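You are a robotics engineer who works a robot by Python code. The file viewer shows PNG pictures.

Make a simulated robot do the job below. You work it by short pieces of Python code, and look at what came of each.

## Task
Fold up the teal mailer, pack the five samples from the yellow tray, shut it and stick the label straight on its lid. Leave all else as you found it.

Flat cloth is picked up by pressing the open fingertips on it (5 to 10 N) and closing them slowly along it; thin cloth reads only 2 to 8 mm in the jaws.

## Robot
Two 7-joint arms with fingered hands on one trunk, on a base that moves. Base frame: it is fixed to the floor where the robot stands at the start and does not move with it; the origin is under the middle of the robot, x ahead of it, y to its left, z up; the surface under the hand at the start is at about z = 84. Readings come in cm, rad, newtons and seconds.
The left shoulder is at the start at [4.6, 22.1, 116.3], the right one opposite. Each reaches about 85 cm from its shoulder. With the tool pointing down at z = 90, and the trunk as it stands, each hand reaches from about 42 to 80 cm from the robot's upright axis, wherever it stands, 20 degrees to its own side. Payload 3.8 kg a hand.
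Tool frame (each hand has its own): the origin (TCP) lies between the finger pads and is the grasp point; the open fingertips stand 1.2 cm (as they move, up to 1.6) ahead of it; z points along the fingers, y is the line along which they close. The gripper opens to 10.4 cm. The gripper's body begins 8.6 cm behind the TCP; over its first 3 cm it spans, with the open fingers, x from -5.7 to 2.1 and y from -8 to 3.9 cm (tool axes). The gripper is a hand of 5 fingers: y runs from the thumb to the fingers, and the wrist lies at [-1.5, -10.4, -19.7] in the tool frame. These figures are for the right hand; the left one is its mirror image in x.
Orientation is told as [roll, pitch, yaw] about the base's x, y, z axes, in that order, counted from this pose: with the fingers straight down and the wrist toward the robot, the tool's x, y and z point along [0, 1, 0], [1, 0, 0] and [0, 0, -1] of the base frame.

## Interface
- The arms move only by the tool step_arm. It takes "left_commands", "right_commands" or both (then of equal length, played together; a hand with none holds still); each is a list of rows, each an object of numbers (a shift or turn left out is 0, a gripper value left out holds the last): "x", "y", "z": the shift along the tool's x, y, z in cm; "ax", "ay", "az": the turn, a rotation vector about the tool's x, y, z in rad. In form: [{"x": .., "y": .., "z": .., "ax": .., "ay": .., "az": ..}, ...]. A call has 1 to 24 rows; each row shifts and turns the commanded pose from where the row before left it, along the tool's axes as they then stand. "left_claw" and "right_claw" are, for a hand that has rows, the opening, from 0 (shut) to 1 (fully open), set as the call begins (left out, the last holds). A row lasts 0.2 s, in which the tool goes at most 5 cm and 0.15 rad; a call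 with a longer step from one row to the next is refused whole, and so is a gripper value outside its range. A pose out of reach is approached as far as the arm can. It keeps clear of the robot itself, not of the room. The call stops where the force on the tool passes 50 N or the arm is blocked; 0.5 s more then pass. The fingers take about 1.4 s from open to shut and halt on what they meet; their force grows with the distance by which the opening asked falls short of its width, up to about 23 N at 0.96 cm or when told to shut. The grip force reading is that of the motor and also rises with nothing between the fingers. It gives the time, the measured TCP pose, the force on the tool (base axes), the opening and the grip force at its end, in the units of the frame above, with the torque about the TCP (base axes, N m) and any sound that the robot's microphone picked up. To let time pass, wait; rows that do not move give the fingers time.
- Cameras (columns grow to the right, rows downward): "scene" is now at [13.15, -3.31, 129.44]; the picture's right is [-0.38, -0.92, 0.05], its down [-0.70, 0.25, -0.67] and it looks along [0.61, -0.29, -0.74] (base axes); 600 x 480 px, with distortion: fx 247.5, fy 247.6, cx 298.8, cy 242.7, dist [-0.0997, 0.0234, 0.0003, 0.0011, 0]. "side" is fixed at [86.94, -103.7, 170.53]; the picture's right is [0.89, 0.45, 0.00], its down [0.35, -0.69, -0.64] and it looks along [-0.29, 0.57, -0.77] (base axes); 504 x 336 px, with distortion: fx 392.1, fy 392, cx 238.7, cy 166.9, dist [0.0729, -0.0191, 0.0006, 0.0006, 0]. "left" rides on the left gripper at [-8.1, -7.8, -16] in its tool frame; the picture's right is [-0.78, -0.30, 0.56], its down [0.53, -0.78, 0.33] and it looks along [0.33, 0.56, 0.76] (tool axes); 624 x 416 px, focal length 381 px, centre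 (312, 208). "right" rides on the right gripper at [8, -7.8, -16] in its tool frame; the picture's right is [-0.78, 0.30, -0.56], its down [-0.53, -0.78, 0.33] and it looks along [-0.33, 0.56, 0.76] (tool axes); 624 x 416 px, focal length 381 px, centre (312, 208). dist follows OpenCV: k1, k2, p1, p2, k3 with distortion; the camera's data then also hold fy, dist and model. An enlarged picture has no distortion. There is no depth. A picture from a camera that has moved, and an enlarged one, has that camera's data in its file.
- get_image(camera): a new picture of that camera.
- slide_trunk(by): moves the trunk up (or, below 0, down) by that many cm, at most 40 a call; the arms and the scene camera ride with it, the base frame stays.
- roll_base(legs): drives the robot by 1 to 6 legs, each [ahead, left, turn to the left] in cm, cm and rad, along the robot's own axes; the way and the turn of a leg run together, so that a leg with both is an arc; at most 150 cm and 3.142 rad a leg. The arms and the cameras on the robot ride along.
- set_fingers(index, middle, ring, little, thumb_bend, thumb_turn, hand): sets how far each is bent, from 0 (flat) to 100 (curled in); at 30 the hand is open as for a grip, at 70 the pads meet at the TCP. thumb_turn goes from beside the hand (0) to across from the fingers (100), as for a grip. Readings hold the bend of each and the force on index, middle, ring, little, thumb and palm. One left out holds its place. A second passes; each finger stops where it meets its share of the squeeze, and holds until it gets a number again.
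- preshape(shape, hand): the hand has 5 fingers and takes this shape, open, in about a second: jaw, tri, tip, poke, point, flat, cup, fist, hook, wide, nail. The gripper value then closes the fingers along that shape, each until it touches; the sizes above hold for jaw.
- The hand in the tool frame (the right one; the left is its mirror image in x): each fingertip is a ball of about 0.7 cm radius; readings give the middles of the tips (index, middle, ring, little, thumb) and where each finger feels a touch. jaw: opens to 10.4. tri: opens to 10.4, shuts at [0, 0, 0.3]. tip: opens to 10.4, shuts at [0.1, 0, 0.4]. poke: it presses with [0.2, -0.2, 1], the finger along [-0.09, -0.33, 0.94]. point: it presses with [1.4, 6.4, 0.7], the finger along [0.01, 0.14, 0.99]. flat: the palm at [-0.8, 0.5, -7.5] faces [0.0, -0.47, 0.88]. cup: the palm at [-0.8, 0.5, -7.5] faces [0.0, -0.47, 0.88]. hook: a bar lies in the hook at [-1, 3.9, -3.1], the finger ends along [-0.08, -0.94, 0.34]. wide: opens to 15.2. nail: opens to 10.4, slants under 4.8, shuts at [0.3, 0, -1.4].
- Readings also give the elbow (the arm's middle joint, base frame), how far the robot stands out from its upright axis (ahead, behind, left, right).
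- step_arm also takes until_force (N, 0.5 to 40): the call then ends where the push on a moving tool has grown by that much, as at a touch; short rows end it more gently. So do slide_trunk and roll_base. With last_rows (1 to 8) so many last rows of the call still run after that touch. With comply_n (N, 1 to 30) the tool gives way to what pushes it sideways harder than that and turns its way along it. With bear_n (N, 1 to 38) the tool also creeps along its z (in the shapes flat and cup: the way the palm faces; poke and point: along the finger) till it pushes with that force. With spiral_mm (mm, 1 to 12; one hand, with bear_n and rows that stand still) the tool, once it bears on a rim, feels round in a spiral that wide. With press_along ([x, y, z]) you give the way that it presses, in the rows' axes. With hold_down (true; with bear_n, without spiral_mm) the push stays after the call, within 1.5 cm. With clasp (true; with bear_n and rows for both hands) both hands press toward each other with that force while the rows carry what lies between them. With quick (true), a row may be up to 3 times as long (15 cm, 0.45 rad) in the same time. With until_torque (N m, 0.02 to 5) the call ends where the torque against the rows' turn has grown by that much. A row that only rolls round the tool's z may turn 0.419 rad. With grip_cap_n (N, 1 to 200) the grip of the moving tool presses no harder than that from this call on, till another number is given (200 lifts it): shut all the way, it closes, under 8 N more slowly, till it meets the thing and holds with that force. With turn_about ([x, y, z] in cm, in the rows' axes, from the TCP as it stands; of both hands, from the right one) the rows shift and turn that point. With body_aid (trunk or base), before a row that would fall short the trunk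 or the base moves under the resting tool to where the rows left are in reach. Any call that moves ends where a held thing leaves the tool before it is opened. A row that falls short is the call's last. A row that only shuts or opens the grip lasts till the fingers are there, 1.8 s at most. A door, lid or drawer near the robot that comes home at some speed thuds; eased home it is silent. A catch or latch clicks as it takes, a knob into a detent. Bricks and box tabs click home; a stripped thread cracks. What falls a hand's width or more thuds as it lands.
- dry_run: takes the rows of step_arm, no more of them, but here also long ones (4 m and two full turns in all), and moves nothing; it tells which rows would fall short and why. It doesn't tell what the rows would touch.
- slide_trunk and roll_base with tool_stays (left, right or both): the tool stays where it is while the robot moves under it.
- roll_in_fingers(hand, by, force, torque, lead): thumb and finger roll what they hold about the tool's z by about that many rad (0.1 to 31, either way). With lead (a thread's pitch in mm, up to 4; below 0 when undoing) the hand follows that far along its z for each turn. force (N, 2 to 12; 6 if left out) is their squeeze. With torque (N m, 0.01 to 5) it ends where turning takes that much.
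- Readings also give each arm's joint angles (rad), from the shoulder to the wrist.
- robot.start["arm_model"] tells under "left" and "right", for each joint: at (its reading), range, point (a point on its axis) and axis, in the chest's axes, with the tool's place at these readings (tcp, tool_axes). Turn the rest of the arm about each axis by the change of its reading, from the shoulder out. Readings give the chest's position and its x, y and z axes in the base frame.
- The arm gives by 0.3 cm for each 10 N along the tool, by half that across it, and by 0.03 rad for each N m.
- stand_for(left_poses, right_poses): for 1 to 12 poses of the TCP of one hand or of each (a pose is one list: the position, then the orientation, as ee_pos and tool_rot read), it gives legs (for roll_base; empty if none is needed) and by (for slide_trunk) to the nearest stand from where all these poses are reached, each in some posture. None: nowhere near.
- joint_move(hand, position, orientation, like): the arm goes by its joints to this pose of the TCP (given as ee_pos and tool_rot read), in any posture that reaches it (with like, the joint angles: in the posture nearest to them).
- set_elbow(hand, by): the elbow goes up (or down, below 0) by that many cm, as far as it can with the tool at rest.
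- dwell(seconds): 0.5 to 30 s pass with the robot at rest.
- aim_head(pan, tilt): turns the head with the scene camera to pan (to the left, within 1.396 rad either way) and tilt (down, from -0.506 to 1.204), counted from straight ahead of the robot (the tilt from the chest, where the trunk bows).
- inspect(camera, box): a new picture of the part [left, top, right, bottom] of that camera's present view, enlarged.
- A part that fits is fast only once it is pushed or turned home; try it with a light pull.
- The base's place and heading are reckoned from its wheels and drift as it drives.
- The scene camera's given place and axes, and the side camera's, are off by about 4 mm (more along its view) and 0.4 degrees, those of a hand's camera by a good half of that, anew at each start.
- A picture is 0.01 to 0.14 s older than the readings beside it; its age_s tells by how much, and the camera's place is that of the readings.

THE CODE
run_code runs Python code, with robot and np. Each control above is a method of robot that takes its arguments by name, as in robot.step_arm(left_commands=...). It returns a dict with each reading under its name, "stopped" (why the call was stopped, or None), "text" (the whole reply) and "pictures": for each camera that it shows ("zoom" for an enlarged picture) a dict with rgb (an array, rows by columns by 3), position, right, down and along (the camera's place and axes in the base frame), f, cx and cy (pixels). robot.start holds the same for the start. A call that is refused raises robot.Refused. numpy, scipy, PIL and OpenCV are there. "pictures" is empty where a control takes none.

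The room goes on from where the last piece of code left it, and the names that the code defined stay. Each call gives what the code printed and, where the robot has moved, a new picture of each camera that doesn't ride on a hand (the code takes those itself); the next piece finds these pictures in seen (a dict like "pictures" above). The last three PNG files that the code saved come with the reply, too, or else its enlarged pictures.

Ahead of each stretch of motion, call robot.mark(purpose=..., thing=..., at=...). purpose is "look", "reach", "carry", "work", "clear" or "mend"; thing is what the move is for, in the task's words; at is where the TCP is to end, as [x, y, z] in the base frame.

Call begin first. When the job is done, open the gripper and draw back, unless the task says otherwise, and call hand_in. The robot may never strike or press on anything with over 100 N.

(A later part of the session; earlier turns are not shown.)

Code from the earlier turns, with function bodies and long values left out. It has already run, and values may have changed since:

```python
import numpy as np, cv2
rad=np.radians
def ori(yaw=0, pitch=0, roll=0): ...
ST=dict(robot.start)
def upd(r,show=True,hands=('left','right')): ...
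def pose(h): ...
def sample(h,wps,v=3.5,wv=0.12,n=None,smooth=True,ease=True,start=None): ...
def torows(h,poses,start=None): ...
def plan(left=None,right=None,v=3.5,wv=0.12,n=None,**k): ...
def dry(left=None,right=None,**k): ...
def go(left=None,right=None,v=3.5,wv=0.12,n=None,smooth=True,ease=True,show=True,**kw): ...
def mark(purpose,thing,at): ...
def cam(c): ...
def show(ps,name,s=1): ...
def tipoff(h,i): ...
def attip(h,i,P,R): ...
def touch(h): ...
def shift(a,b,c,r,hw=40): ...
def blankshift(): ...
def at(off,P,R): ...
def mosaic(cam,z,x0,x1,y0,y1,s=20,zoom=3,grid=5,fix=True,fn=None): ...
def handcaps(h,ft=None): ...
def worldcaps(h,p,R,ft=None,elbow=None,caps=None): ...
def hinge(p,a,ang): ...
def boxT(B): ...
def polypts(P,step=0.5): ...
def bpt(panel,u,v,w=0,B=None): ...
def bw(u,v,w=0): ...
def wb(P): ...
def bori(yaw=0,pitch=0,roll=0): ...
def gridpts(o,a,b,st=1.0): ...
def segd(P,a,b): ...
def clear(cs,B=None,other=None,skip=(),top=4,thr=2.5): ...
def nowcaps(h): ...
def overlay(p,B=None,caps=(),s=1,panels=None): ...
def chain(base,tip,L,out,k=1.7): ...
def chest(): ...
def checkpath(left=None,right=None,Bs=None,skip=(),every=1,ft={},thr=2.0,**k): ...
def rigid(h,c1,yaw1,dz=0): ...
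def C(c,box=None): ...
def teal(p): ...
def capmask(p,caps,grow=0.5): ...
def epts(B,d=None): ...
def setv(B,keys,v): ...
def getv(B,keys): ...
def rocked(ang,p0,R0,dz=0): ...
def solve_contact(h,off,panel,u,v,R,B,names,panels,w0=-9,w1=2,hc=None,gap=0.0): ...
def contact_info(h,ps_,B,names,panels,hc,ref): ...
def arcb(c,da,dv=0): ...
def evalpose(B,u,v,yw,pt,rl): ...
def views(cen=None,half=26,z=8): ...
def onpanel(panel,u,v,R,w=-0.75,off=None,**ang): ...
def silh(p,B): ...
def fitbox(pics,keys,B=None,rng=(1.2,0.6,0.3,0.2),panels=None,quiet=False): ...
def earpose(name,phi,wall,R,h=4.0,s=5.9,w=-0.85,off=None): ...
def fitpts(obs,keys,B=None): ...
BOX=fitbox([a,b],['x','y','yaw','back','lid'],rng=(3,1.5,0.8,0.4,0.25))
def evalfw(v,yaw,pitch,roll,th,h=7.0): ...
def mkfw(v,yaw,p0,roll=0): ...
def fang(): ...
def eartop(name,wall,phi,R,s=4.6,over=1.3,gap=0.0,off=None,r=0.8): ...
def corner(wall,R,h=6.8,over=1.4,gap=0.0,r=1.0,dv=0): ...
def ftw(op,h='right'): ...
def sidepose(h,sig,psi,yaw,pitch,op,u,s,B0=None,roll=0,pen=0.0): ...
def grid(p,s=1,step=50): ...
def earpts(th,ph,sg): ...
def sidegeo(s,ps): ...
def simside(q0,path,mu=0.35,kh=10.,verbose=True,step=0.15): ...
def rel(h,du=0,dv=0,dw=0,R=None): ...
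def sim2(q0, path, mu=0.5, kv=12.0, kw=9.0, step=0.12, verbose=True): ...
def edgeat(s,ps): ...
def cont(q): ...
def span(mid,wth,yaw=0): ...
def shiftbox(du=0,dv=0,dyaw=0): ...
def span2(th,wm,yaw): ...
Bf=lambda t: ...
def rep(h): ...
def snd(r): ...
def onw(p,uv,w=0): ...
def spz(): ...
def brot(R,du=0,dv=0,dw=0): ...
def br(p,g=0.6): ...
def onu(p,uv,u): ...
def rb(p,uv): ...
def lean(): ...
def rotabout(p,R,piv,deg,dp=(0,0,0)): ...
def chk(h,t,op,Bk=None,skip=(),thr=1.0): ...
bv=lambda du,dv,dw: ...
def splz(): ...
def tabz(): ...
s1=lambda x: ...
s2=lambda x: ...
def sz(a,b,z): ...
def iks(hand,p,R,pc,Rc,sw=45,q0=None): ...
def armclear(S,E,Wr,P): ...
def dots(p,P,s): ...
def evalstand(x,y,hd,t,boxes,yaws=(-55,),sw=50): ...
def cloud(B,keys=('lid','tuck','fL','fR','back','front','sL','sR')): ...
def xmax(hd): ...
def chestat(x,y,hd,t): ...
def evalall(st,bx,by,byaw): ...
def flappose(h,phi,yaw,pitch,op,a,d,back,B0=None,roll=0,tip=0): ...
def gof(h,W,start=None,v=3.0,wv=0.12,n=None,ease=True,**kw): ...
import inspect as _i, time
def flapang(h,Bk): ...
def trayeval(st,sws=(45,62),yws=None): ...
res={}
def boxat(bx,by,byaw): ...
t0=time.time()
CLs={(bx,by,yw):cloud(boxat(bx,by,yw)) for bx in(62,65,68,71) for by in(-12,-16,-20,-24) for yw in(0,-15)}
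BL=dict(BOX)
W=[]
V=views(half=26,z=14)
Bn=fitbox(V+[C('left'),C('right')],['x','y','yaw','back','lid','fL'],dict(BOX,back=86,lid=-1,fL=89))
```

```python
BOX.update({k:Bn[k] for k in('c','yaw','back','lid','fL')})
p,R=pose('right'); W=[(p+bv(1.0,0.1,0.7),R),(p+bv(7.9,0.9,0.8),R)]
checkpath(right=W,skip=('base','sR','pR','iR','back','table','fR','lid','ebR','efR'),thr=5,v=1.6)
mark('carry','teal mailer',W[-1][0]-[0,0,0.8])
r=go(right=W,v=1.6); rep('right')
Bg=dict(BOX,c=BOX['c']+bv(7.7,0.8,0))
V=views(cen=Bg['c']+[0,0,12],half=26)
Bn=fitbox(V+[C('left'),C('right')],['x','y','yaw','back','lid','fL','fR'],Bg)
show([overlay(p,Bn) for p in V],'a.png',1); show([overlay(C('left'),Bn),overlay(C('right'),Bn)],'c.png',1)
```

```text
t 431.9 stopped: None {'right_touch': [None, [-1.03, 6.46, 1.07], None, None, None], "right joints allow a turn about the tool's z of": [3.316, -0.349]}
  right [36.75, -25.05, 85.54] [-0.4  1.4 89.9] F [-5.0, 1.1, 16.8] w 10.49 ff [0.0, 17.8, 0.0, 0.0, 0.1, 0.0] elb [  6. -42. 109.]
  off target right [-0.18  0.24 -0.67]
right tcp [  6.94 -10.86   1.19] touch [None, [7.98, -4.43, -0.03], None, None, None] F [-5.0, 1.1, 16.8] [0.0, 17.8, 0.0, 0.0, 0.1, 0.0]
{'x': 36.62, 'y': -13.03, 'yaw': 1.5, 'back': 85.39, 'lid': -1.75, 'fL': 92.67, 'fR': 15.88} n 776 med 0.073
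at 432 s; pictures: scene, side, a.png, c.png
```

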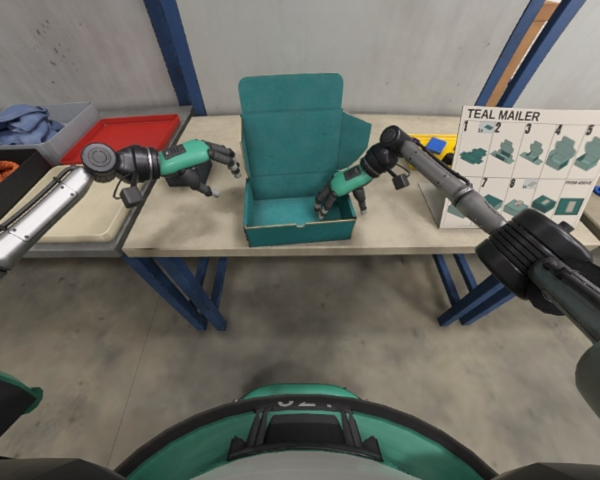

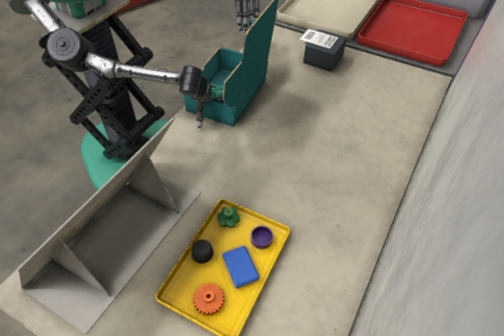

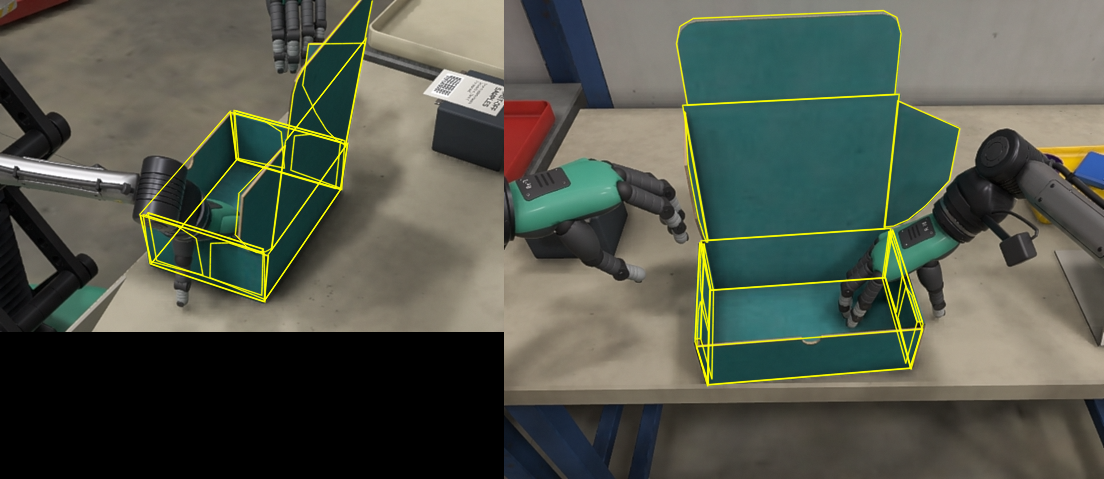

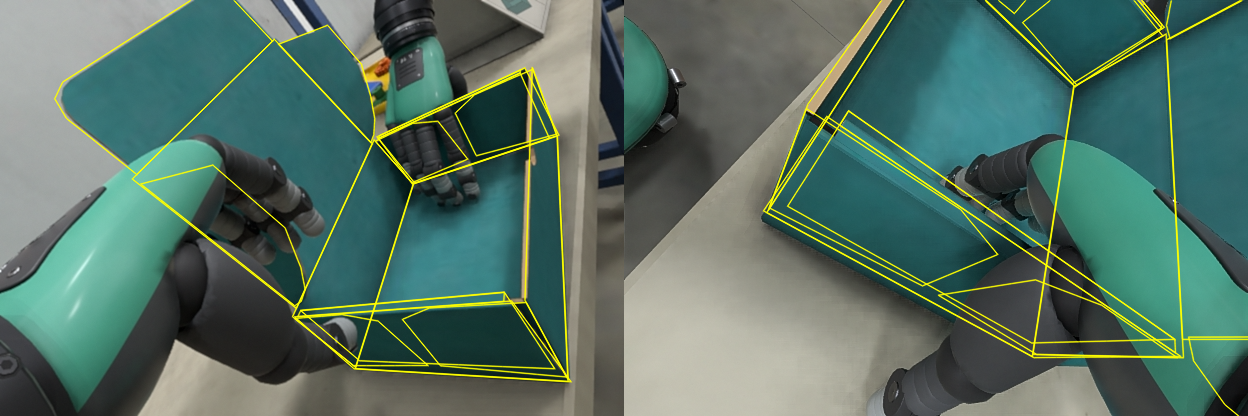

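```python
BOX.update({k:Bn[k] for k in('c','yaw','back','lid','fL','fR')})
rep('left');rep('right')
for u in(-4.6,-4.0,-3.4):
  for yw in(-90,-80):
    chk('left',(bw(u,12,1.1),bori(yw,-2)),10.5,thr=3,skip=('base','table'))
print('--- right flap')
for phi,yaw,pitch,op,a,d,back,lid in [(5,60,30,4.5,9.5,5.6,85,-2),(16,60,30,4.5,9.5,5.6,85,-2),(16,70,30,4.5,9.5,5.6,85,-2),(16,60,15,4.5,9.5,5.6,85,-2),(16,70,15,4.5,9.5,5.6,85,-2),(42,60,30,4.5,9,5.4,90,6),(80,52,33,4.5,8.5,5.4,90,4),(110,40,35,4.5,8.2,5.3,90,-2),(140,24,36,4.5,8.2,5.2,87,-5),(171,8,38,4.5,8.2,5.2,86.3,-10)]:
    t,Bk,who,w=flappose('right',phi,yaw,pitch,op,a,d,back,B0=dict(BOX,lid=lid))
    print(phi,yaw,pitch,who,round(w,2),end=' '); chk('right',t,op,Bk,thr=8,skip=('base','table','sR','pR','iR','ebR','efR','back','lid','front','tuck'))
print(np.array(ST['right_joint angles']).round(2))
```

```text
left tcp [-2.26 15.81 15.5 ] touch [[-1.67, 12.42, 16.08], [0.64, 12.6, 18.01], None, None, None] F [0.3, 0.0, -0.7] [0.0, 0.0, 0.0, 0.0, 0.0, 0.1]
right tcp [ -0.18 -12.02   1.19] touch [None, [1.04, -5.62, -0.03], None, None, None] F [-5.0, 1.1, 16.8] [0.0, 17.8, 0.0, 0.0, 0.1, 0.0]
[-4.6 12.   1.1] op 10.5 idx [-5.2  6.1  0.6] th [-4.6 18.   1.1] [(0.3, 'palm1', 'iL'), (0.3, 'palm1', 'pL'), (0.7, 'tha', 'sL'), (0.9, 'palm1', 'efL'), (1.9, 'palm0', 'front'), (2.3, 'palm3', 'ebL')] ik 0.0 [ 0.91  0.66 -0.95  1.42  1.5  -1.22 -0.98]
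[-4.6 12.   1.1] op 10.5 idx [-4.2  6.   0.6] th [-5.6 18.   1.1] [(0.1, 'palm2', 'pL'), (0.2, 'palm2', 'iL'), (0.5, 'tha', 'sL'), (0.7, 'tha', 'efL'), (2.0, 'palm3', 'ebL'), (2.1, 'tha', 'front')] ik 0.0 [ 0.86  0.7  -0.92  1.51  1.4  -1.15 -0.77]
[-4.  12.   1.1] op 10.5 idx [-4.6  6.1  0.6] th [-4.  18.   1.1] [(0.3, 'palm1', 'iL'), (0.3, 'palm1', 'pL'), (0.7, 'tha', 'sL'), (0.9, 'tha', 'efL'), (2.1, 'palm3', 'ebL'), (2.5, 'palm0', 'front')] ik 0.0 [ 0.92  0.64 -0.95  1.39  1.5  -1.23 -0.99]
[-4.  12.   1.1] op 10.5 idx [-3.6  6.   0.6] th [-5.  18.   1.1] [(0.1, 'palm2', 'pL'), (0.2, 'palm2', 'iL'), (0.5, 'tha', 'sL'), (0.7, 'tha', 'efL'), (1.8, 'palm3', 'ebL'), (2.6, 'tha', 'front')] ik 0.0 [ 0.87  0.68 -0.92  1.48  1.41 -1.15 -0.78]
[-3.4 12.   1.1] op 10.5 idx [-4.   6.1  0.6] th [-3.4 18.   1.1] [(0.3, 'palm1', 'iL'), (0.3, 'palm1', 'pL'), (0.7, 'tha', 'sL'), (0.9, 'tha', 'efL'), (2.0, 'palm3', 'ebL'), (2.4, 'palm3', 'fL')] ik 0.0 [ 0.93  0.63 -0.95  1.36  1.5  -1.23 -1.01]
[-3.4 12.   1.1] op 10.5 idx [-3.   6.   0.6] th [-4.4 18.   1.1] [(0.1, 'palm2', 'pL'), (0.2, 'palm2', 'iL'), (0.5, 'tha', 'sL'), (0.7, 'tha', 'efL'), (1.5, 'palm3', 'ebL'), (2.3, 'palm3', 'fL')] ik 0.0 [ 0.89  0.67 -0.94  1.45  1.42 -1.15 -0.8 ]
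--- right flap
5 60 30 f0a -2.65 [ 11.6 -20.2  16.2] op 4.5 idx [ 12.4 -17.5  17.3] th [ 10.3 -22.4  14.4] [(-0.9, 'wrist', 'card'), (0.0, 'f0a', 'fR')] ik 0.45 [ 1.42  0.29 -0.74  0.19  1.96 -1.28 -1.55]
16 60 30 f0a -2.35 [ 10.1 -20.4  16.3] op 4.5 idx [ 11.  -17.7  17.5] th [  8.9 -22.6  14.6] [(0.0, 'f0a', 'fR'), (0.4, 'wrist', 'card')] ik 0.0 [ 1.28  0.38 -0.6   0.47  1.84 -1.27 -1.41]
16 70 30 f0a -2.15 [ 10.4 -20.4  16.4] op 4.5 idx [ 10.8 -17.7  17.5] th [  9.6 -22.8  14.6] [(-2.5, 'wrist', 'card'), (0.0, 'f0a', 'fR')] ik 1.96 [ 1.43  0.3  -0.77  0.19  1.98 -1.39 -1.62]
16 60 15 f0a -2.15 [  9.8 -20.5  17.1] op 4.5 idx [ 10.8 -17.7  17.5] th [  8.4 -23.   16.1] [(0.0, 'f0a', 'fR'), (3.7, 'wrist', 'card')] ik 0.0 [ 1.4   0.35 -0.76  0.47  1.67 -1.31 -1.24]
16 70 15 f0a -2.1 [ 10.3 -20.6  17.1] op 4.5 idx [ 10.7 -17.7  17.5] th [  9.3 -23.3  16.1] [(0.0, 'f0a', 'fR'), (2.5, 'wrist', 'card')] ik 1.68 [ 1.52  0.26 -0.9   0.19  1.82 -1.39 -1.5 ]
42 60 30 f0b -1.1 [  3.8 -19.1  15.7] op 4.5 idx [  4.7 -16.4  16.9] th [  2.6 -21.3  13.9] [(0.0, 'f0b', 'fR'), (5.7, 'wrist', 'card')] ik 0.0 [ 0.94  0.62 -0.54  1.14  1.84 -1.15 -1.14]
80 52 33 f0b -1.05 [  1.5 -16.1  15. ] op 4.5 idx [  2.7 -13.7  16.3] th [  0.  -18.   13.1] [(0.0, 'f0b', 'fR')] ik 0.0 [ 0.75  0.73 -0.55  1.47  1.79 -0.87 -0.94]
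110 40 35 f0b -0.95 [  1.8 -12.9  15.2] op 4.5 idx [  3.4 -10.8  16.6] th [ -0.  -14.4  13.2] [(0.0, 'f0b', 'fR')] ik 0.0 [ 0.66  0.75 -0.59  1.69  1.42 -0.6  -0.5 ]
140 24 36 f0c -0.95 [ 3.8 -9.9 15.4] op 4.5 idx [ 5.9 -8.3 16.9] th [  1.7 -10.9  13.4] [(0.0, 'f0c', 'fR')] ik 0.0 [ 0.6   0.58 -0.57  1.79  0.61 -0.63  0.18]
171 8 38 f0c -0.95 [ 6.7 -7.7 15. ] op 4.5 idx [ 9.2 -6.7 16.6] th [ 4.5 -8.  12.9] [(0.0, 'f0c', 'fR')] ik 0.0 [ 0.58  0.33 -0.58  1.73 -0.02 -0.77  0.57]
[ 1.11  0.35 -0.95  0.86  1.54 -1.37 -1.36]
at 432 s; pictures: none, as the robot has not moved
```

```python
WR=[];BsR=[]
SK=('base','table','sR','pR','iR','ebR','efR','back','front')
for phi,yaw,pitch,op,a,d,back,lid in [(16,28,12,4.5,10.5,5.4,85.4,-2),(42,30,16,4.5,10.2,5.4,90,6),(75,32,22,4.5,9.6,5.4,90,4),(110,30,30,4.5,8.8,5.3,90,-2),(140,22,35,4.5,8.4,5.2,87,-5),(170,8,38,4.5,8.2,5.2,86.3,-10)]:
    t,Bk,who,w=flappose('right',phi,yaw,pitch,op,a,d,back,B0=dict(BOX,lid=lid))
    print(phi,yaw,pitch,who,round(w,2),end=' '); chk('right',t,op,Bk,thr=8,skip=SK); WR.append(t);BsR.append(Bk)
    cs=[c for c in worldcaps('right',*t,caps=handcaps('right',ftw(op,'right'))) if c[0][0]!='f']; print('     nonfinger',clear(cs,Bk,thr=3))
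```

```text
16 28 12 f0a -1.5 [  7.9 -19.2  18.3] op 4.5 idx [ 10.2 -17.3  18.6] th [  5.3 -20.6  17.5] [(0.0, 'f0a', 'fR'), (4.0, 'f0a', 'lid'), (4.7, 'f0a', 'tuck')] ik 0.0 [ 1.1   0.61 -0.73  1.33  1.14 -1.06 -0.18]
     nonfinger [(2.6, 'thc', 'fR')]
42 30 16 f0a -1.15 [  2.3 -18.5  17.6] op 4.5 idx [  4.6 -16.5  18.1] th [ -0.1 -19.9  16.5] [(0.0, 'f0a', 'fR'), (3.9, 'f0a', 'lid'), (4.8, 'f0a', 'tuck')] ik 0.0 [ 0.91  0.78 -0.66  1.65  1.15 -0.98 -0.09]
     nonfinger []
75 32 22 f0a -1.35 [  0.8 -16.4  16.7] op 4.5 idx [  2.9 -14.4  17.4] th [ -1.6 -17.9  15.3] [(0.0, 'f0a', 'fR'), (4.1, 'f1a', 'lid'), (5.2, 'f1a', 'tuck')] ik 0.0 [ 0.77  0.82 -0.61  1.76  1.14 -0.85 -0.1 ]
     nonfinger []
110 30 30 f0b -1.1 [  1.3 -12.8  16. ] op 4.5 idx [  3.4 -10.9  17.2] th [ -0.9 -14.1  14.3] [(0.0, 'f0b', 'fR'), (3.1, 'f2b', 'lid'), (4.9, 'f2a', 'tuck')] ik 0.0 [ 0.72  0.8  -0.68  1.82  0.95 -0.65  0.07]
     nonfinger []
140 22 35 f0c -0.95 [ 3.8 -9.9 15.7] op 4.5 idx [ 6.  -8.3 17.1] th [  1.6 -10.7  13.7] [(0.0, 'f0c', 'fR'), (2.2, 'f2b', 'lid'), (4.6, 'f2a', 'tuck')] ik 0.0 [ 0.64  0.61 -0.63  1.81  0.53 -0.66  0.31]
     nonfinger []
170 8 38 f0c -0.95 [ 6.6 -7.7 15. ] op 4.5 idx [ 9.1 -6.7 16.6] th [ 4.4 -8.  13. ] [(0.0, 'f0c', 'fR'), (0.9, 'f1c', 'lid'), (4.4, 'f2a', 'tuck')] ik 0.0 [ 0.58  0.33 -0.58  1.74 -0.02 -0.77  0.57]
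     nonfinger []
at 432 s; pictures: none, as the robot has not moved
```

```python
WL=[(bw(-4.0,15.5,14.0),bori(-76,16)),(bw(-4.0,12.2,10.5),bori(-90,0)),(bw(-3.8,12.0,2.0),bori(-90,-2))]
checkpath(left=WL,ft={'left':ftw(10.5,'left')},skip=('table',),thr=2.0,v=3.2)
chk('left',pose('left'),10.5,thr=3)
```

```text
0 left [(0.3, 'f2c', 'fL')]
1 left [(0.8, 'f2c', 'fL')]
2 left [(0.7, 'f3c', 'fL')]
3 left [(0.7, 'f3b', 'fL')]
4 left [(1.2, 'f3a', 'fL')]
5 left [(1.1, 'palm3', 'fL')]
6 left [(0.7, 'palm3', 'fL')]
7 left [(0.4, 'palm3', 'fL')]
8 left [(1.3, 'palm3', 'fL')]
9 left [(0.7, 'f1c', 'base'), (1.0, 'tha', 'pL'), (1.0, 'tha', 'sL'), (1.1, 'palm1', 'iL')]
[-2.3 15.8 15.5] op 10.5 idx [-0.4 10.8 18.2] th [-4.6 20.4 12.3] [(0.2, 'f2c', 'fL')] ik 0.0 [ 0.59  1.   -0.54  1.79  1.83 -0.75 -0.8 ]
at 432 s; pictures: none, as the robot has not moved
```

```python
WL=[(bw(-4.8,16.2,14.2),bori(-72,20)),(bw(-4.9,12.6,11.0),bori(-90,0)),(bw(-4.5,12.1,6.0),bori(-90,-2)),(bw(-3.9,12.0,1.5),bori(-90,-2))]
checkpath(left=WL,ft={'left':ftw(10.5,'left')},skip=('table','base'),thr=1.3,v=3.2)
mark('reach','teal mailer',bw(-3.9,12,1.1))
r=go(left=WL,v=3.2,left_claw=0.68); rep('left')
if not r['stopped']:
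    mark('work','teal mailer',bw(-3.9,12,1.1))
    r=upd(robot.step_arm(left_commands=[{}]*4,bear_n=28,hold_down=True),hands=('left',)); rep('left'); rep('right')
```

```text
0 left [(0.8, 'f2c', 'fL')]
7 left [(1.2, 'palm3', 'fL')]
10 left [(0.6, 'palm1', 'pL'), (0.7, 'palm1', 'iL'), (0.8, 'tha', 'sL'), (1.0, 'tha', 'efL')]
t 435.5 stopped: None {'right_touch': [None, [-0.76, 6.2, 1.09], None, None, None], "left joints allow a turn about the tool's z of": [1.92, -3.84]}
  left [32.53, -1.45, 85.9] [ -0.1   1.9 -88.8] F [0.4, 0.6, 0.2] w 10.15 ff [0.0, 0.1, 0.0, 0.1, 0.0, 0.1] elb [  6.  26. 107.]
  off target left [ 0.13 -0.32  0.05]
left tcp [-3.78 11.68  1.55] touch [[-4.81, 8.58, 0.31], [-2.68, 6.79, 1.48], None, None, None] F [0.4, 0.6, 0.2] [0.0, 0.1, 0.0, 0.1, 0.0, 0.1]
t 436.8 stopped: None {'left_mean force': [-0.79, 2.73, 13.8], 'left_still pressing with': 28, 'left_touch': [None, [0.8, 6.08, 0.96], None, None, None], 'right_mean force': [0.93, 4.66, 16.16], 'right_touch': [None, [-0.8, 6.14, 1.16], None, None, None], "left joints allow a turn about the tool's z of": [1.396, -3.142]}
  left [32.46, -1.42, 85.22] [  0.7  -0.8 -88.9] F [-2.5, 3.6, 22.3] w 10.16 ff [0.2, 22.6, 0.0, 0.0, 0.0, 0.0] elb [  6.  26. 106.]
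left tcp [-3.85 11.71  0.87] touch [None, [-3.08, 5.61, 0.01], None, None, None] F [-2.5, 3.6, 22.3] [0.2, 22.6, 0.0, 0.0, 0.0, 0.0]
right tcp [ -0.27 -11.83   1.28] touch [None, [0.81, -5.77, -0.04], None, None, None] F [2.0, 4.6, 15.7] [0.1, 15.7, 0.0, 0.0, 0.0, 0.0]
at 437 s; pictures: scene, side
```

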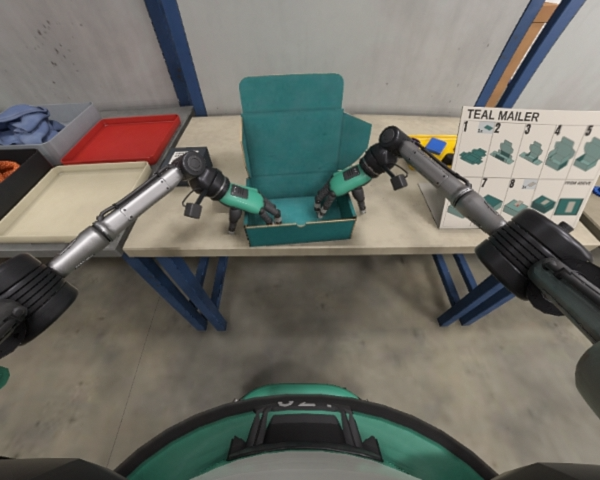

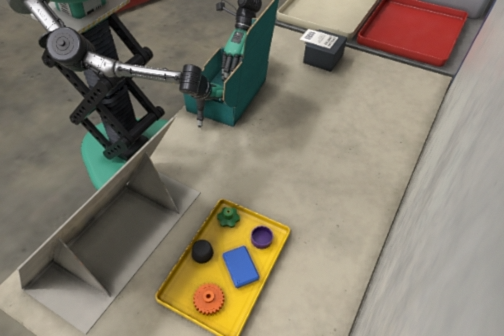

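```python
pr,Rr=pose('right')
WA=[(bw(-0.6,-12.0,9.8),bori(89,0)),(bw(-1.2,-19,15.5),bori(68,6)),(bw(3.5,-24.5,18.3),bori(42,10)),(bw(7.2,-23.2,18.3),bori(30,12)),WR[0]]
checkpath(right=WA,ft={'right':ftw(10.5,'right')},skip=('table','base'),thr=2.5,v=3.6)
```

```text
0 right [(1.6, 'tha', 'pR'), (1.6, 'tha', 'sR'), (2.2, 'tha', 'iR'), (2.3, 'tha', 'efR')]
7 right [(1.7, 'f3b', 'fR')]
8 right [(1.3, 'f2c', 'fR')]
9 right [(1.4, 'f1b', 'fR')]
10 right [(0.7, 'f0c', 'fR')]
11 right [(1.2, 'f0b', 'fR')]
12 right [(1.4, 'f0b', 'fR')]
13 right [(1.0, 'f0a', 'fR')]
14 right [(0.3, 'f0a', 'fR')]
at 437 s; pictures: none, as the robot has not moved
```

```python
tS=(WR[0][0]+bv(0.3,-0.2,0),WR[0][1])
WA=[(bw(-0.8,-12.0,9.8),bori(89,0)),(bw(-1.8,-20,15.5),bori(68,6)),(bw(3.3,-26,18.3),bori(42,10)),(bw(7.5,-24.2,18.3),bori(30,12)),tS]
checkpath(right=WA,ft={'right':ftw(10.5,'right')},skip=('table','base'),thr=2.0,v=3.6)
mark('reach','teal mailer: right lid flap',tS[0])
start=(pr-[0,0,0.95],Rr)
r=gof('right',WA,start=start,v=3.6); rep('right'); rep('left')
V=views(half=26,z=14)
Bn=fitbox(V+[C('left'),C('right')],['x','y','yaw','back','lid','fL','fR'],BOX)
show([overlay(p,Bn) for p in V],'a.png',1); show([C('left'),C('right')],'c.png',1)
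```

```text
0 right [(1.6, 'tha', 'pR'), (1.6, 'tha', 'sR')]
13 right [(1.4, 'f0a', 'fR')]
14 right [(0.6, 'f0a', 'fR')]
t 441.2 stopped: None {'left_still pressing with': 28, 'left_touch': [None, [0.81, 6.7, 1.18], None, None, [-0.11, -5.89, 0.88]], "right joints allow a turn about the tool's z of": [2.269, -0.873]}
  right [45.84, -32.14, 102.43] [ -1.5 -10.4  29.9] F [1.0, -0.2, -0.4] w 9.81 ff [0.0, 0.0, 0.0, 0.0, 0.1, 0.1] elb [  4. -49. 112.]
  off target [ 0.53  0.09 -0.26]
right tcp [  8.72 -19.35  18.08] touch [None, [14.61, -17.11, 18.07], None, None, None] F [1.0, -0.2, -0.4] [0.0, 0.0, 0.0, 0.0, 0.1, 0.1]
left tcp [-3.45 11.19  0.78] touch [None, [-2.61, 4.45, -0.16], None, None, [-3.54, 17.05, -0.3]] F [2.0, -2.3, 26.9] [0.0, 26.3, 0.1, 0.0, 0.5, 0.0]
{'x': 36.97, 'y': -13.71, 'yaw': 1.09, 'back': 85.06, 'lid': -0.33, 'fL': 91.52, 'fR': 16.24} n 714 med 0.095
at 441 s; pictures: scene, side, a.png, c.png
```

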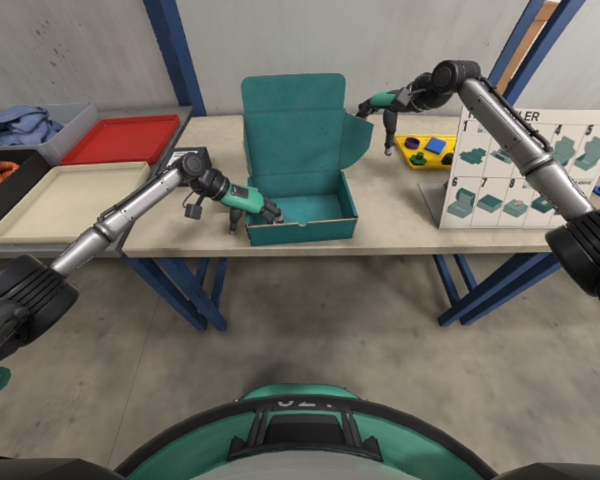

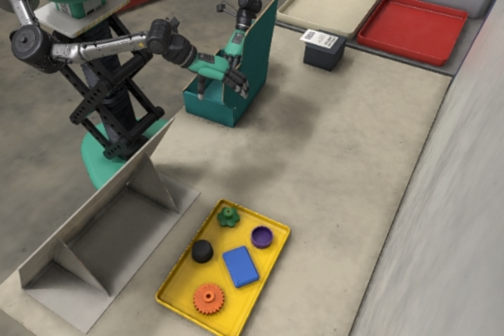

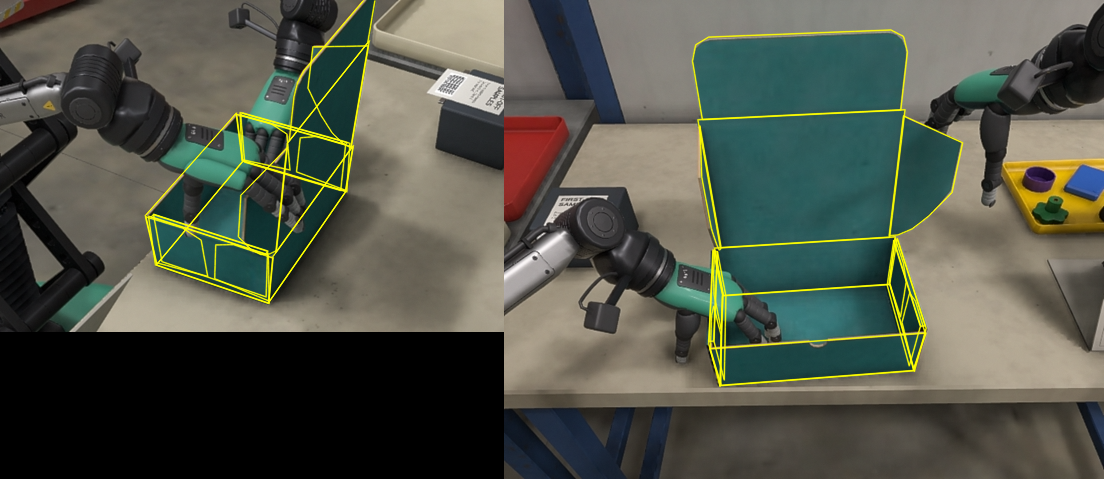

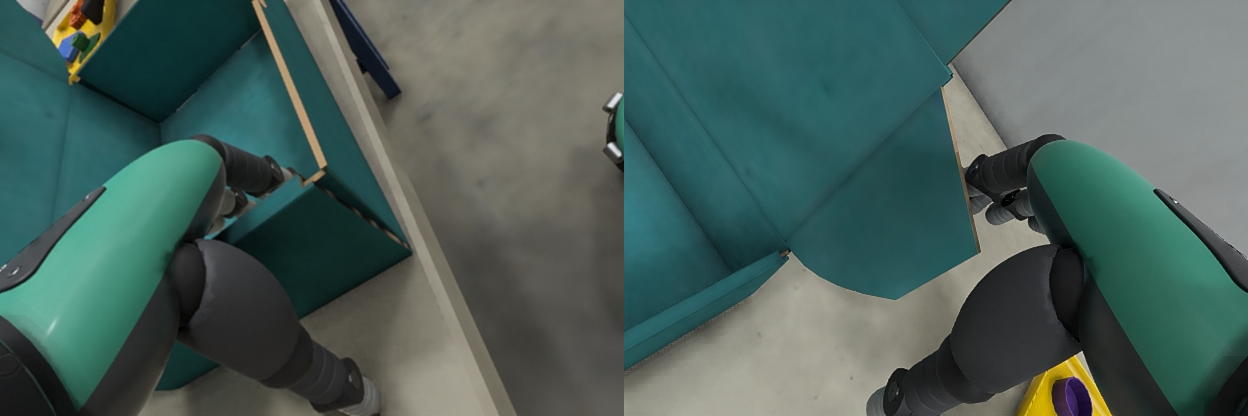

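```python
BOX.update({k:Bn[k] for k in('c','yaw','back','lid','fL','fR')})
WR=[];BsR=[]
for phi,yaw,pitch,op,a,d,back,lid in [(22,29,12,4.5,10.3,5.2,87,1),(45,31,16,4.5,10.0,5.1,90,6),(78,33,22,4.5,9.5,5.2,90,4),(110,30,30,4.5,8.8,5.2,90,-2)]:
    t,Bk,who,w=flappose('right',phi,yaw,pitch,op,a,d,back,B0=dict(BOX,lid=lid)); WR.append(t);BsR.append(Bk)
mark('work','teal mailer: right lid flap',WR[-1][0])
r=go(right=WR,v=1.5,wv=0.09,right_claw=0.30); rep('right');rep('left')
V=views(half=26,z=14)
Bn=fitbox(V+[C('left'),C('right')],['x','y','yaw','back','lid','fR'],BsR[-1])
print(flapang('right',Bn))
show([overlay(p,Bn) for p in V],'a.png',1); show([C('right'),V[1]],'c.png',1)
```

```text
t 443.7 stopped: None {'left_still pressing with': 28, 'left_touch': [None, [0.71, 5.44, 1.22], None, None, [-1.0, -1.95, -7.13]], 'right_touch': [[1.31, 4.19, -0.76], None, None, None, None], "right joints allow a turn about the tool's z of": [2.443, -2.967]}
  right [38.33, -26.82, 100.41] [  0.2 -29.9  30.9] F [0.6, -2.5, 1.1] w 4.51 ff [2.5, 0.1, 0.0, 0.0, 0.1, 0.0] elb [ -5. -54. 107.]
  off target right [-0.27 -0.3   0.05]
right tcp [  1.11 -13.14  16.06] touch [[3.28, -10.38, 18.81], None, None, None, None] F [0.6, -2.5, 1.1] [2.5, 0.1, 0.0, 0.0, 0.1, 0.0]
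left tcp [-3.9  11.59  0.9 ] touch [None, [-3.14, 6.12, -0.11], None, None, [-5.06, 13.79, 7.94]] F [0.8, -2.7, 29.3] [0.0, 29.5, 0.1, 0.1, 1.2, 0.1]
{'x': 36.77, 'y': -12.84, 'yaw': 1.51, 'back': 88.7, 'lid': 10.57, 'fR': 81.64} n 607 med 0.095
[(np.float64(11.32), np.float64(3.46), np.float64(99.1))]
at 444 s; pictures: scene, side, a.png, c.png
```

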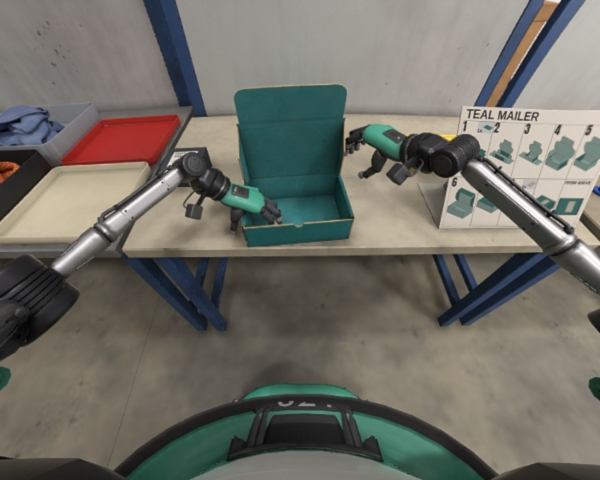

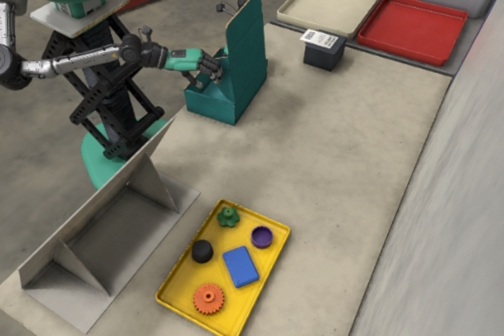

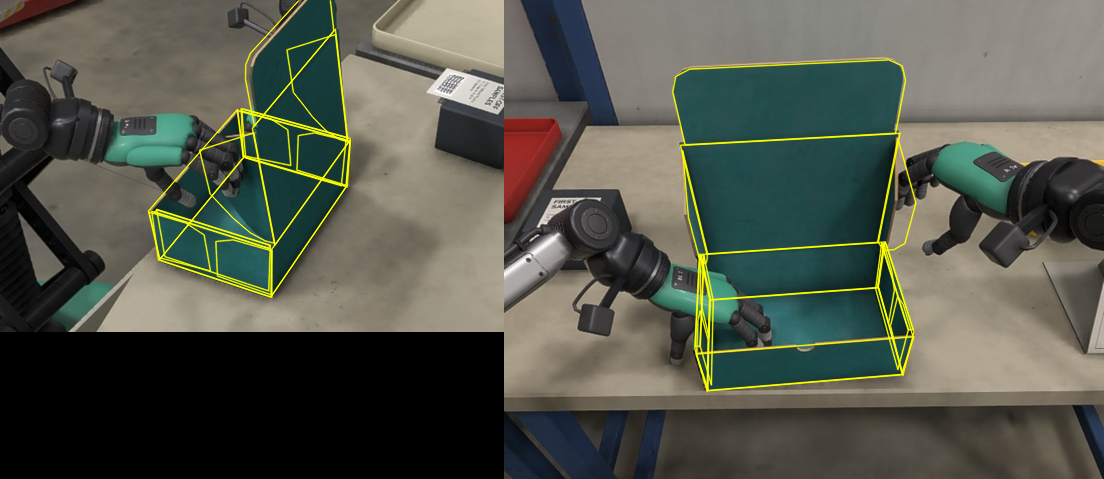

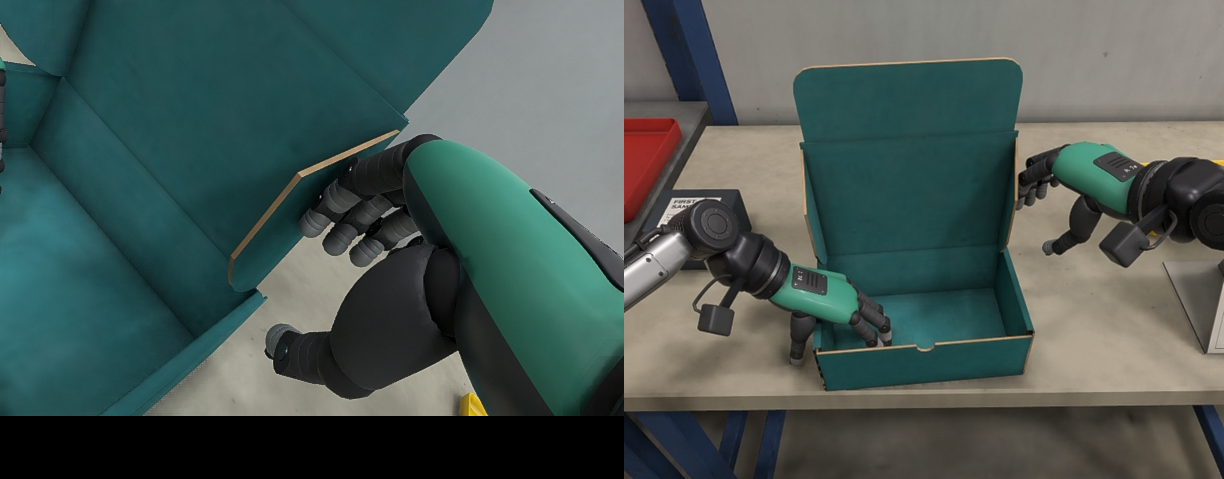

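```python
BOX.update({k:Bn[k] for k in('c','yaw')})
WR=[];BsR=[]
for phi,yaw,pitch,op,a,d,back,lid in [(138,23,35,4.5,8.6,5.2,87.5,3),(168,8,38,4.5,8.3,5.2,86,-6)]:
    t,Bk,who,w=flappose('right',phi,yaw,pitch,op,a,d,back,B0=dict(BOX,lid=lid)); WR.append(t);BsR.append(Bk); chk('right',t,op,Bk,thr=3,skip=SK)
mark('work','teal mailer: right lid flap',WR[-1][0])
r=go(right=WR,v=1.4,wv=0.08); rep('right');rep('left')
V=views(half=26,z=14)
Bn=fitbox(V+[C('left'),C('right')],['x','y','yaw','back','lid'],BsR[-1])
print(flapang('right',Bn))
show([overlay(p,Bn) for p in V],'a.png',1); show([C('right'),V[1]],'c.png',1)
```

```text
[  2.3 -10.   15.4] op 4.5 idx [ 4.5 -8.5 16.8] th [  0.2 -11.   13.4] [(0.0, 'f0b', 'fR'), (1.9, 'f2b', 'lid')] ik 0.0 [ 0.67  0.7  -0.71  1.85  0.51 -0.62  0.41]
[ 6.  -7.8 15.2] op 4.5 idx [ 8.4 -6.8 16.7] th [ 3.8 -8.1 13.1] [(0.0, 'f0c', 'fR'), (1.0, 'f1c', 'lid')] ik 0.0 [ 0.72  0.5  -0.8   1.76 -0.04 -0.79  0.85]
t 446.7 stopped: None {'left_still pressing with': 28, 'left_touch': [None, [0.86, 6.07, 1.24], None, None, None], 'right_touch': [[1.0, 3.05, 1.25], None, None, None, None], "right joints allow a turn about the tool's z of": [1.047, -3.665]}
  right [43.03, -20.29, 99.32] [ -0.5 -38.    9.8] F [-0.9, 0.1, 0.3] w 4.58 ff [1.6, 0.0, 0.0, 0.1, 0.0, 0.1] elb [ -3. -42.  98.]
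right tcp [ 6.06 -7.61 14.97] touch [[9.06, -6.17, 15.85], None, None, None, None] F [-0.9, 0.1, 0.3] [1.6, 0.0, 0.0, 0.1, 0.0, 0.1]
left tcp [-3.64 11.31  0.88] touch [None, [-2.77, 5.21, -0.18], None, None, None] F [-2.5, 5.8, 28.2] [0.1, 28.4, 0.0, 0.1, 0.1, 0.0]
{'x': 36.78, 'y': -12.78, 'yaw': 1.57, 'back': 85.28, 'lid': -6.27} n 649 med 0.095
[(np.float64(7.54), np.float64(5.66), np.float64(166.0))]
at 447 s; pictures: scene, side, a.png, c.png
```

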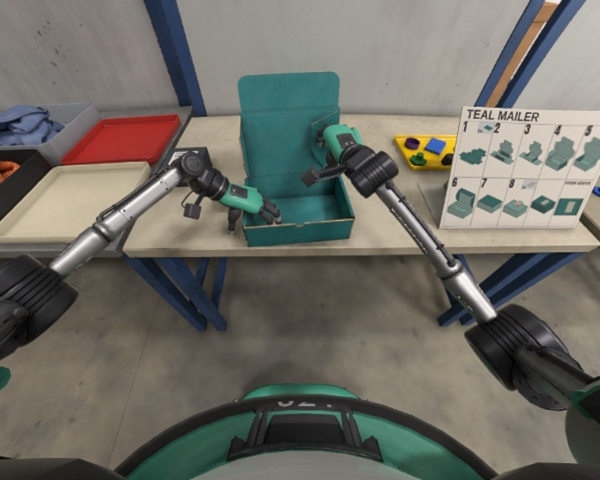

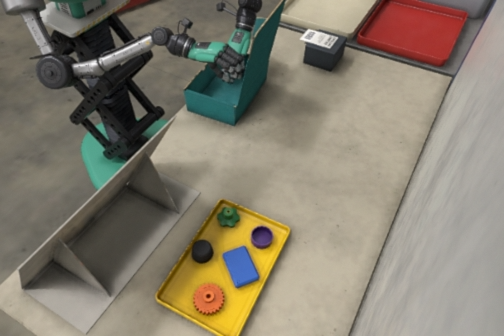

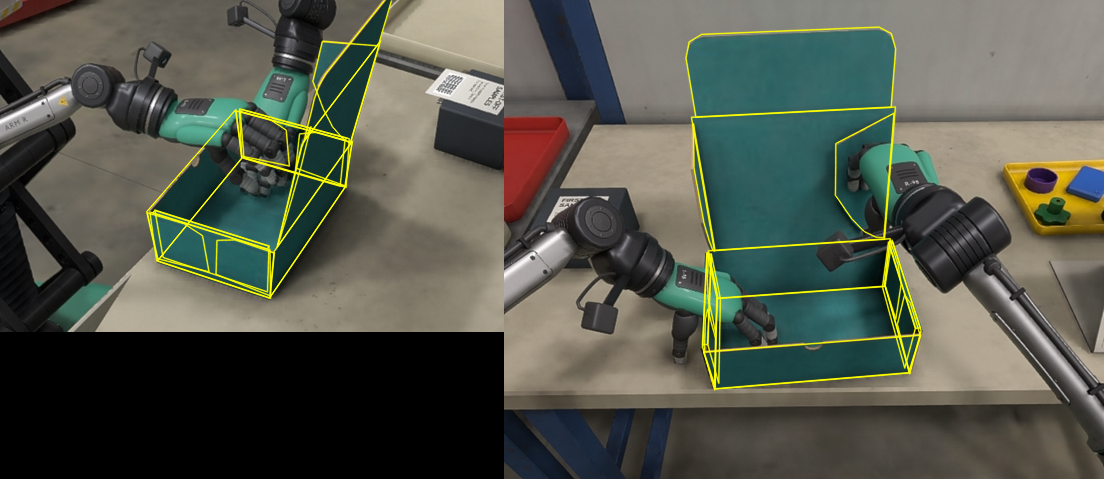

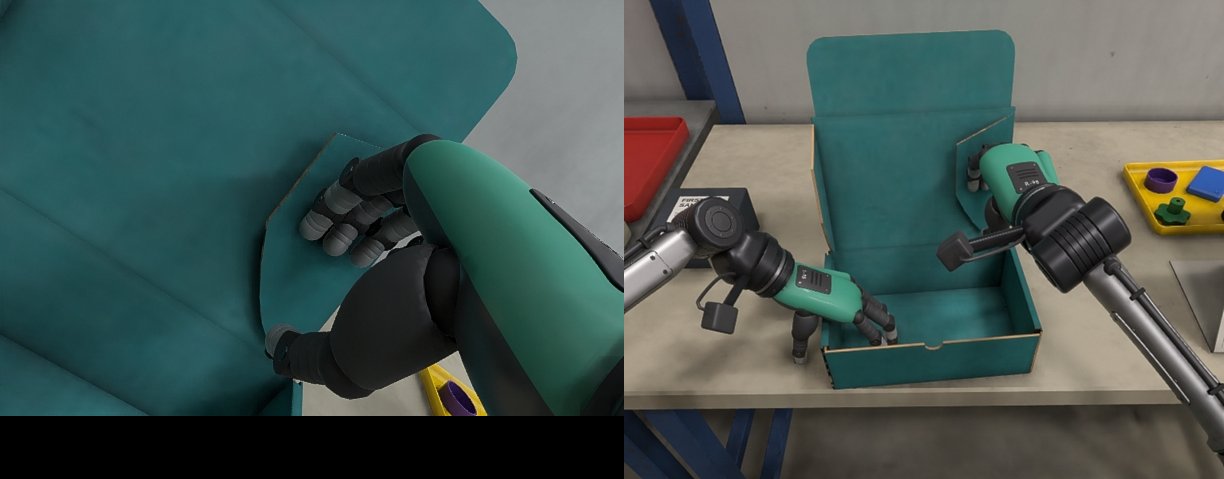

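```python
BOX.update({k:Bn[k] for k in('c','yaw')})
def seq(h,segs,start=None):
    """segs: list of (waypoints or None, n rows[, ease]) -> poses"""
    cur=start or pose(h); out=[]
    for s in segs:
        if s[0] is None: out+= [cur]*s[1]
        else:
            out+=sample(h,s[0],n=s[1],start=cur,ease=(s[2] if len(s)>2 else True)); cur=out[-1]
    return out
def play(left=None,right=None,starts={},**kw):
    PS={h:p for h,p in(('left',left),('right',right)) if p is not None}; N=max(len(p) for p in PS.values())
    RW={h:torows(h,p+[p[-1]]*(N-len(p)),start=starts.get(h)) for h,p in PS.items()}
    for h in RW:
        for r_ in RW[h]: assert np.linalg.norm([r_['x'],r_['y'],r_['z']])<4.95 and np.linalg.norm([r_['ax'],r_['ay'],r_['az']])<0.149,(h,r_)
    parts=int(np.ceil(N/24)); step=int(np.ceil(N/parts))
    for i in range(0,N,step):
        r=robot.step_arm(**{h+'_commands':RW[h][i:i+step] for h in RW},**kw); upd(r,i+step>=N or bool(r['stopped']),tuple(RW))
        if r['stopped']: break
    for h in PS:
        e=pose(h)[0]-PS[h][-1][0]
        if np.linalg.norm(e)>0.3: print('  off target',h,e.round(2))
    return r
p,R=pose('right'); W=[]
for phi,yaw,pitch,op,a,d,back,lid in [(150,19,37,4.5,8.3,5.2,86,-4),(122,32,35,4.5,8.3,5.2,86,-1),(98,44,33,4.5,8.2,5.2,86,1),(74,54,32,4.5,8.2,5.2,86,1)]:
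    t,Bk,who,w=flappose('right',phi,yaw,pitch,op,a,d,back,B0=dict(BOX,lid=lid)); W.append(t); chk('right',t,op,Bk,thr=8,skip=SK+('lid','tuck'))
PR=seq('right',[([(p+bv(0.7,0.05,-0.1),R)],2),(None,1),(W,15)])
mark('work','teal mailer: right lid flap',W[-1][0])
r=play(right=PR); rep('right'); rep('left')
V=views(half=26,z=14)
Bn=fitbox(V+[C('left'),C('right')],['x','y','yaw','back','lid','fL','fR'],dict(BOX,back=85,lid=0,fL=91,fR=89))
show([overlay(p,Bn) for p in V],'a.png',1); show([C('right'),overlay(C('right'),Bn)],'c.png',1)
```

```text
[ 4.5 -9.1 15.4] op 4.5 idx [ 6.7 -7.7 16.9] th [ 2.3 -9.8 13.3] [(0.0, 'f0c', 'fR')] ik 0.0 [ 0.65  0.57 -0.67  1.78  0.36 -0.64  0.45]
[  2.9 -11.6  15.5] op 4.5 idx [ 4.8 -9.8 16.9] th [  0.9 -12.9  13.5] [(0.0, 'f0c', 'fR')] ik 0.0 [ 0.66  0.69 -0.6   1.73  1.02 -0.58 -0.13]
[  2.6 -14.3  15.3] op 4.5 idx [  4.1 -12.   16.6] th [  0.9 -16.   13.5] [(0.0, 'f0b', 'fR')] ik 0.0 [ 0.65  0.59 -0.41  1.56  1.43 -0.84 -0.69]
[  3.6 -16.8  15.4] op 4.5 idx [  4.7 -14.2  16.6] th [  2.2 -18.8  13.5] [(0.0, 'f0b', 'fR'), (7.8, 'wrist', 'card')] ik 0.0 [ 0.81  0.59 -0.45  1.3   1.7  -1.03 -1.  ]
t 451.6 stopped: None {'left_still pressing with': 28, 'left_touch': [None, [0.77, 6.16, 1.11], None, None, None], "right joints allow a turn about the tool's z of": [0.349, -1.047]}
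  right [41.02, -29.59, 99.9] [  0.2 -32.1  55.3] F [0.4, 1.0, 0.5] w 4.54 ff [0.0, 0.0, 0.0, 0.0, 0.1, 0.0] elb [ -1. -53. 109.]
right tcp [  3.78 -16.92  15.55] touch [[4.88, -13.71, 16.12], None, None, None, None] F [0.4, 1.0, 0.5] [0.0, 0.0, 0.0, 0.0, 0.1, 0.0]
left tcp [-3.69 11.37  0.87] touch [None, [-2.92, 5.18, -0.06], None, None, None] F [-3.5, 8.6, 28.8] [0.0, 28.6, 0.0, 0.1, 0.0, 0.0]
{'x': 36.81, 'y': -12.87, 'yaw': 1.74, 'back': 84.68, 'lid': -0.5, 'fL': 91.39, 'fR': 95.68} n 723 med 0.102
at 452 s; pictures: scene, side, a.png, c.png
```

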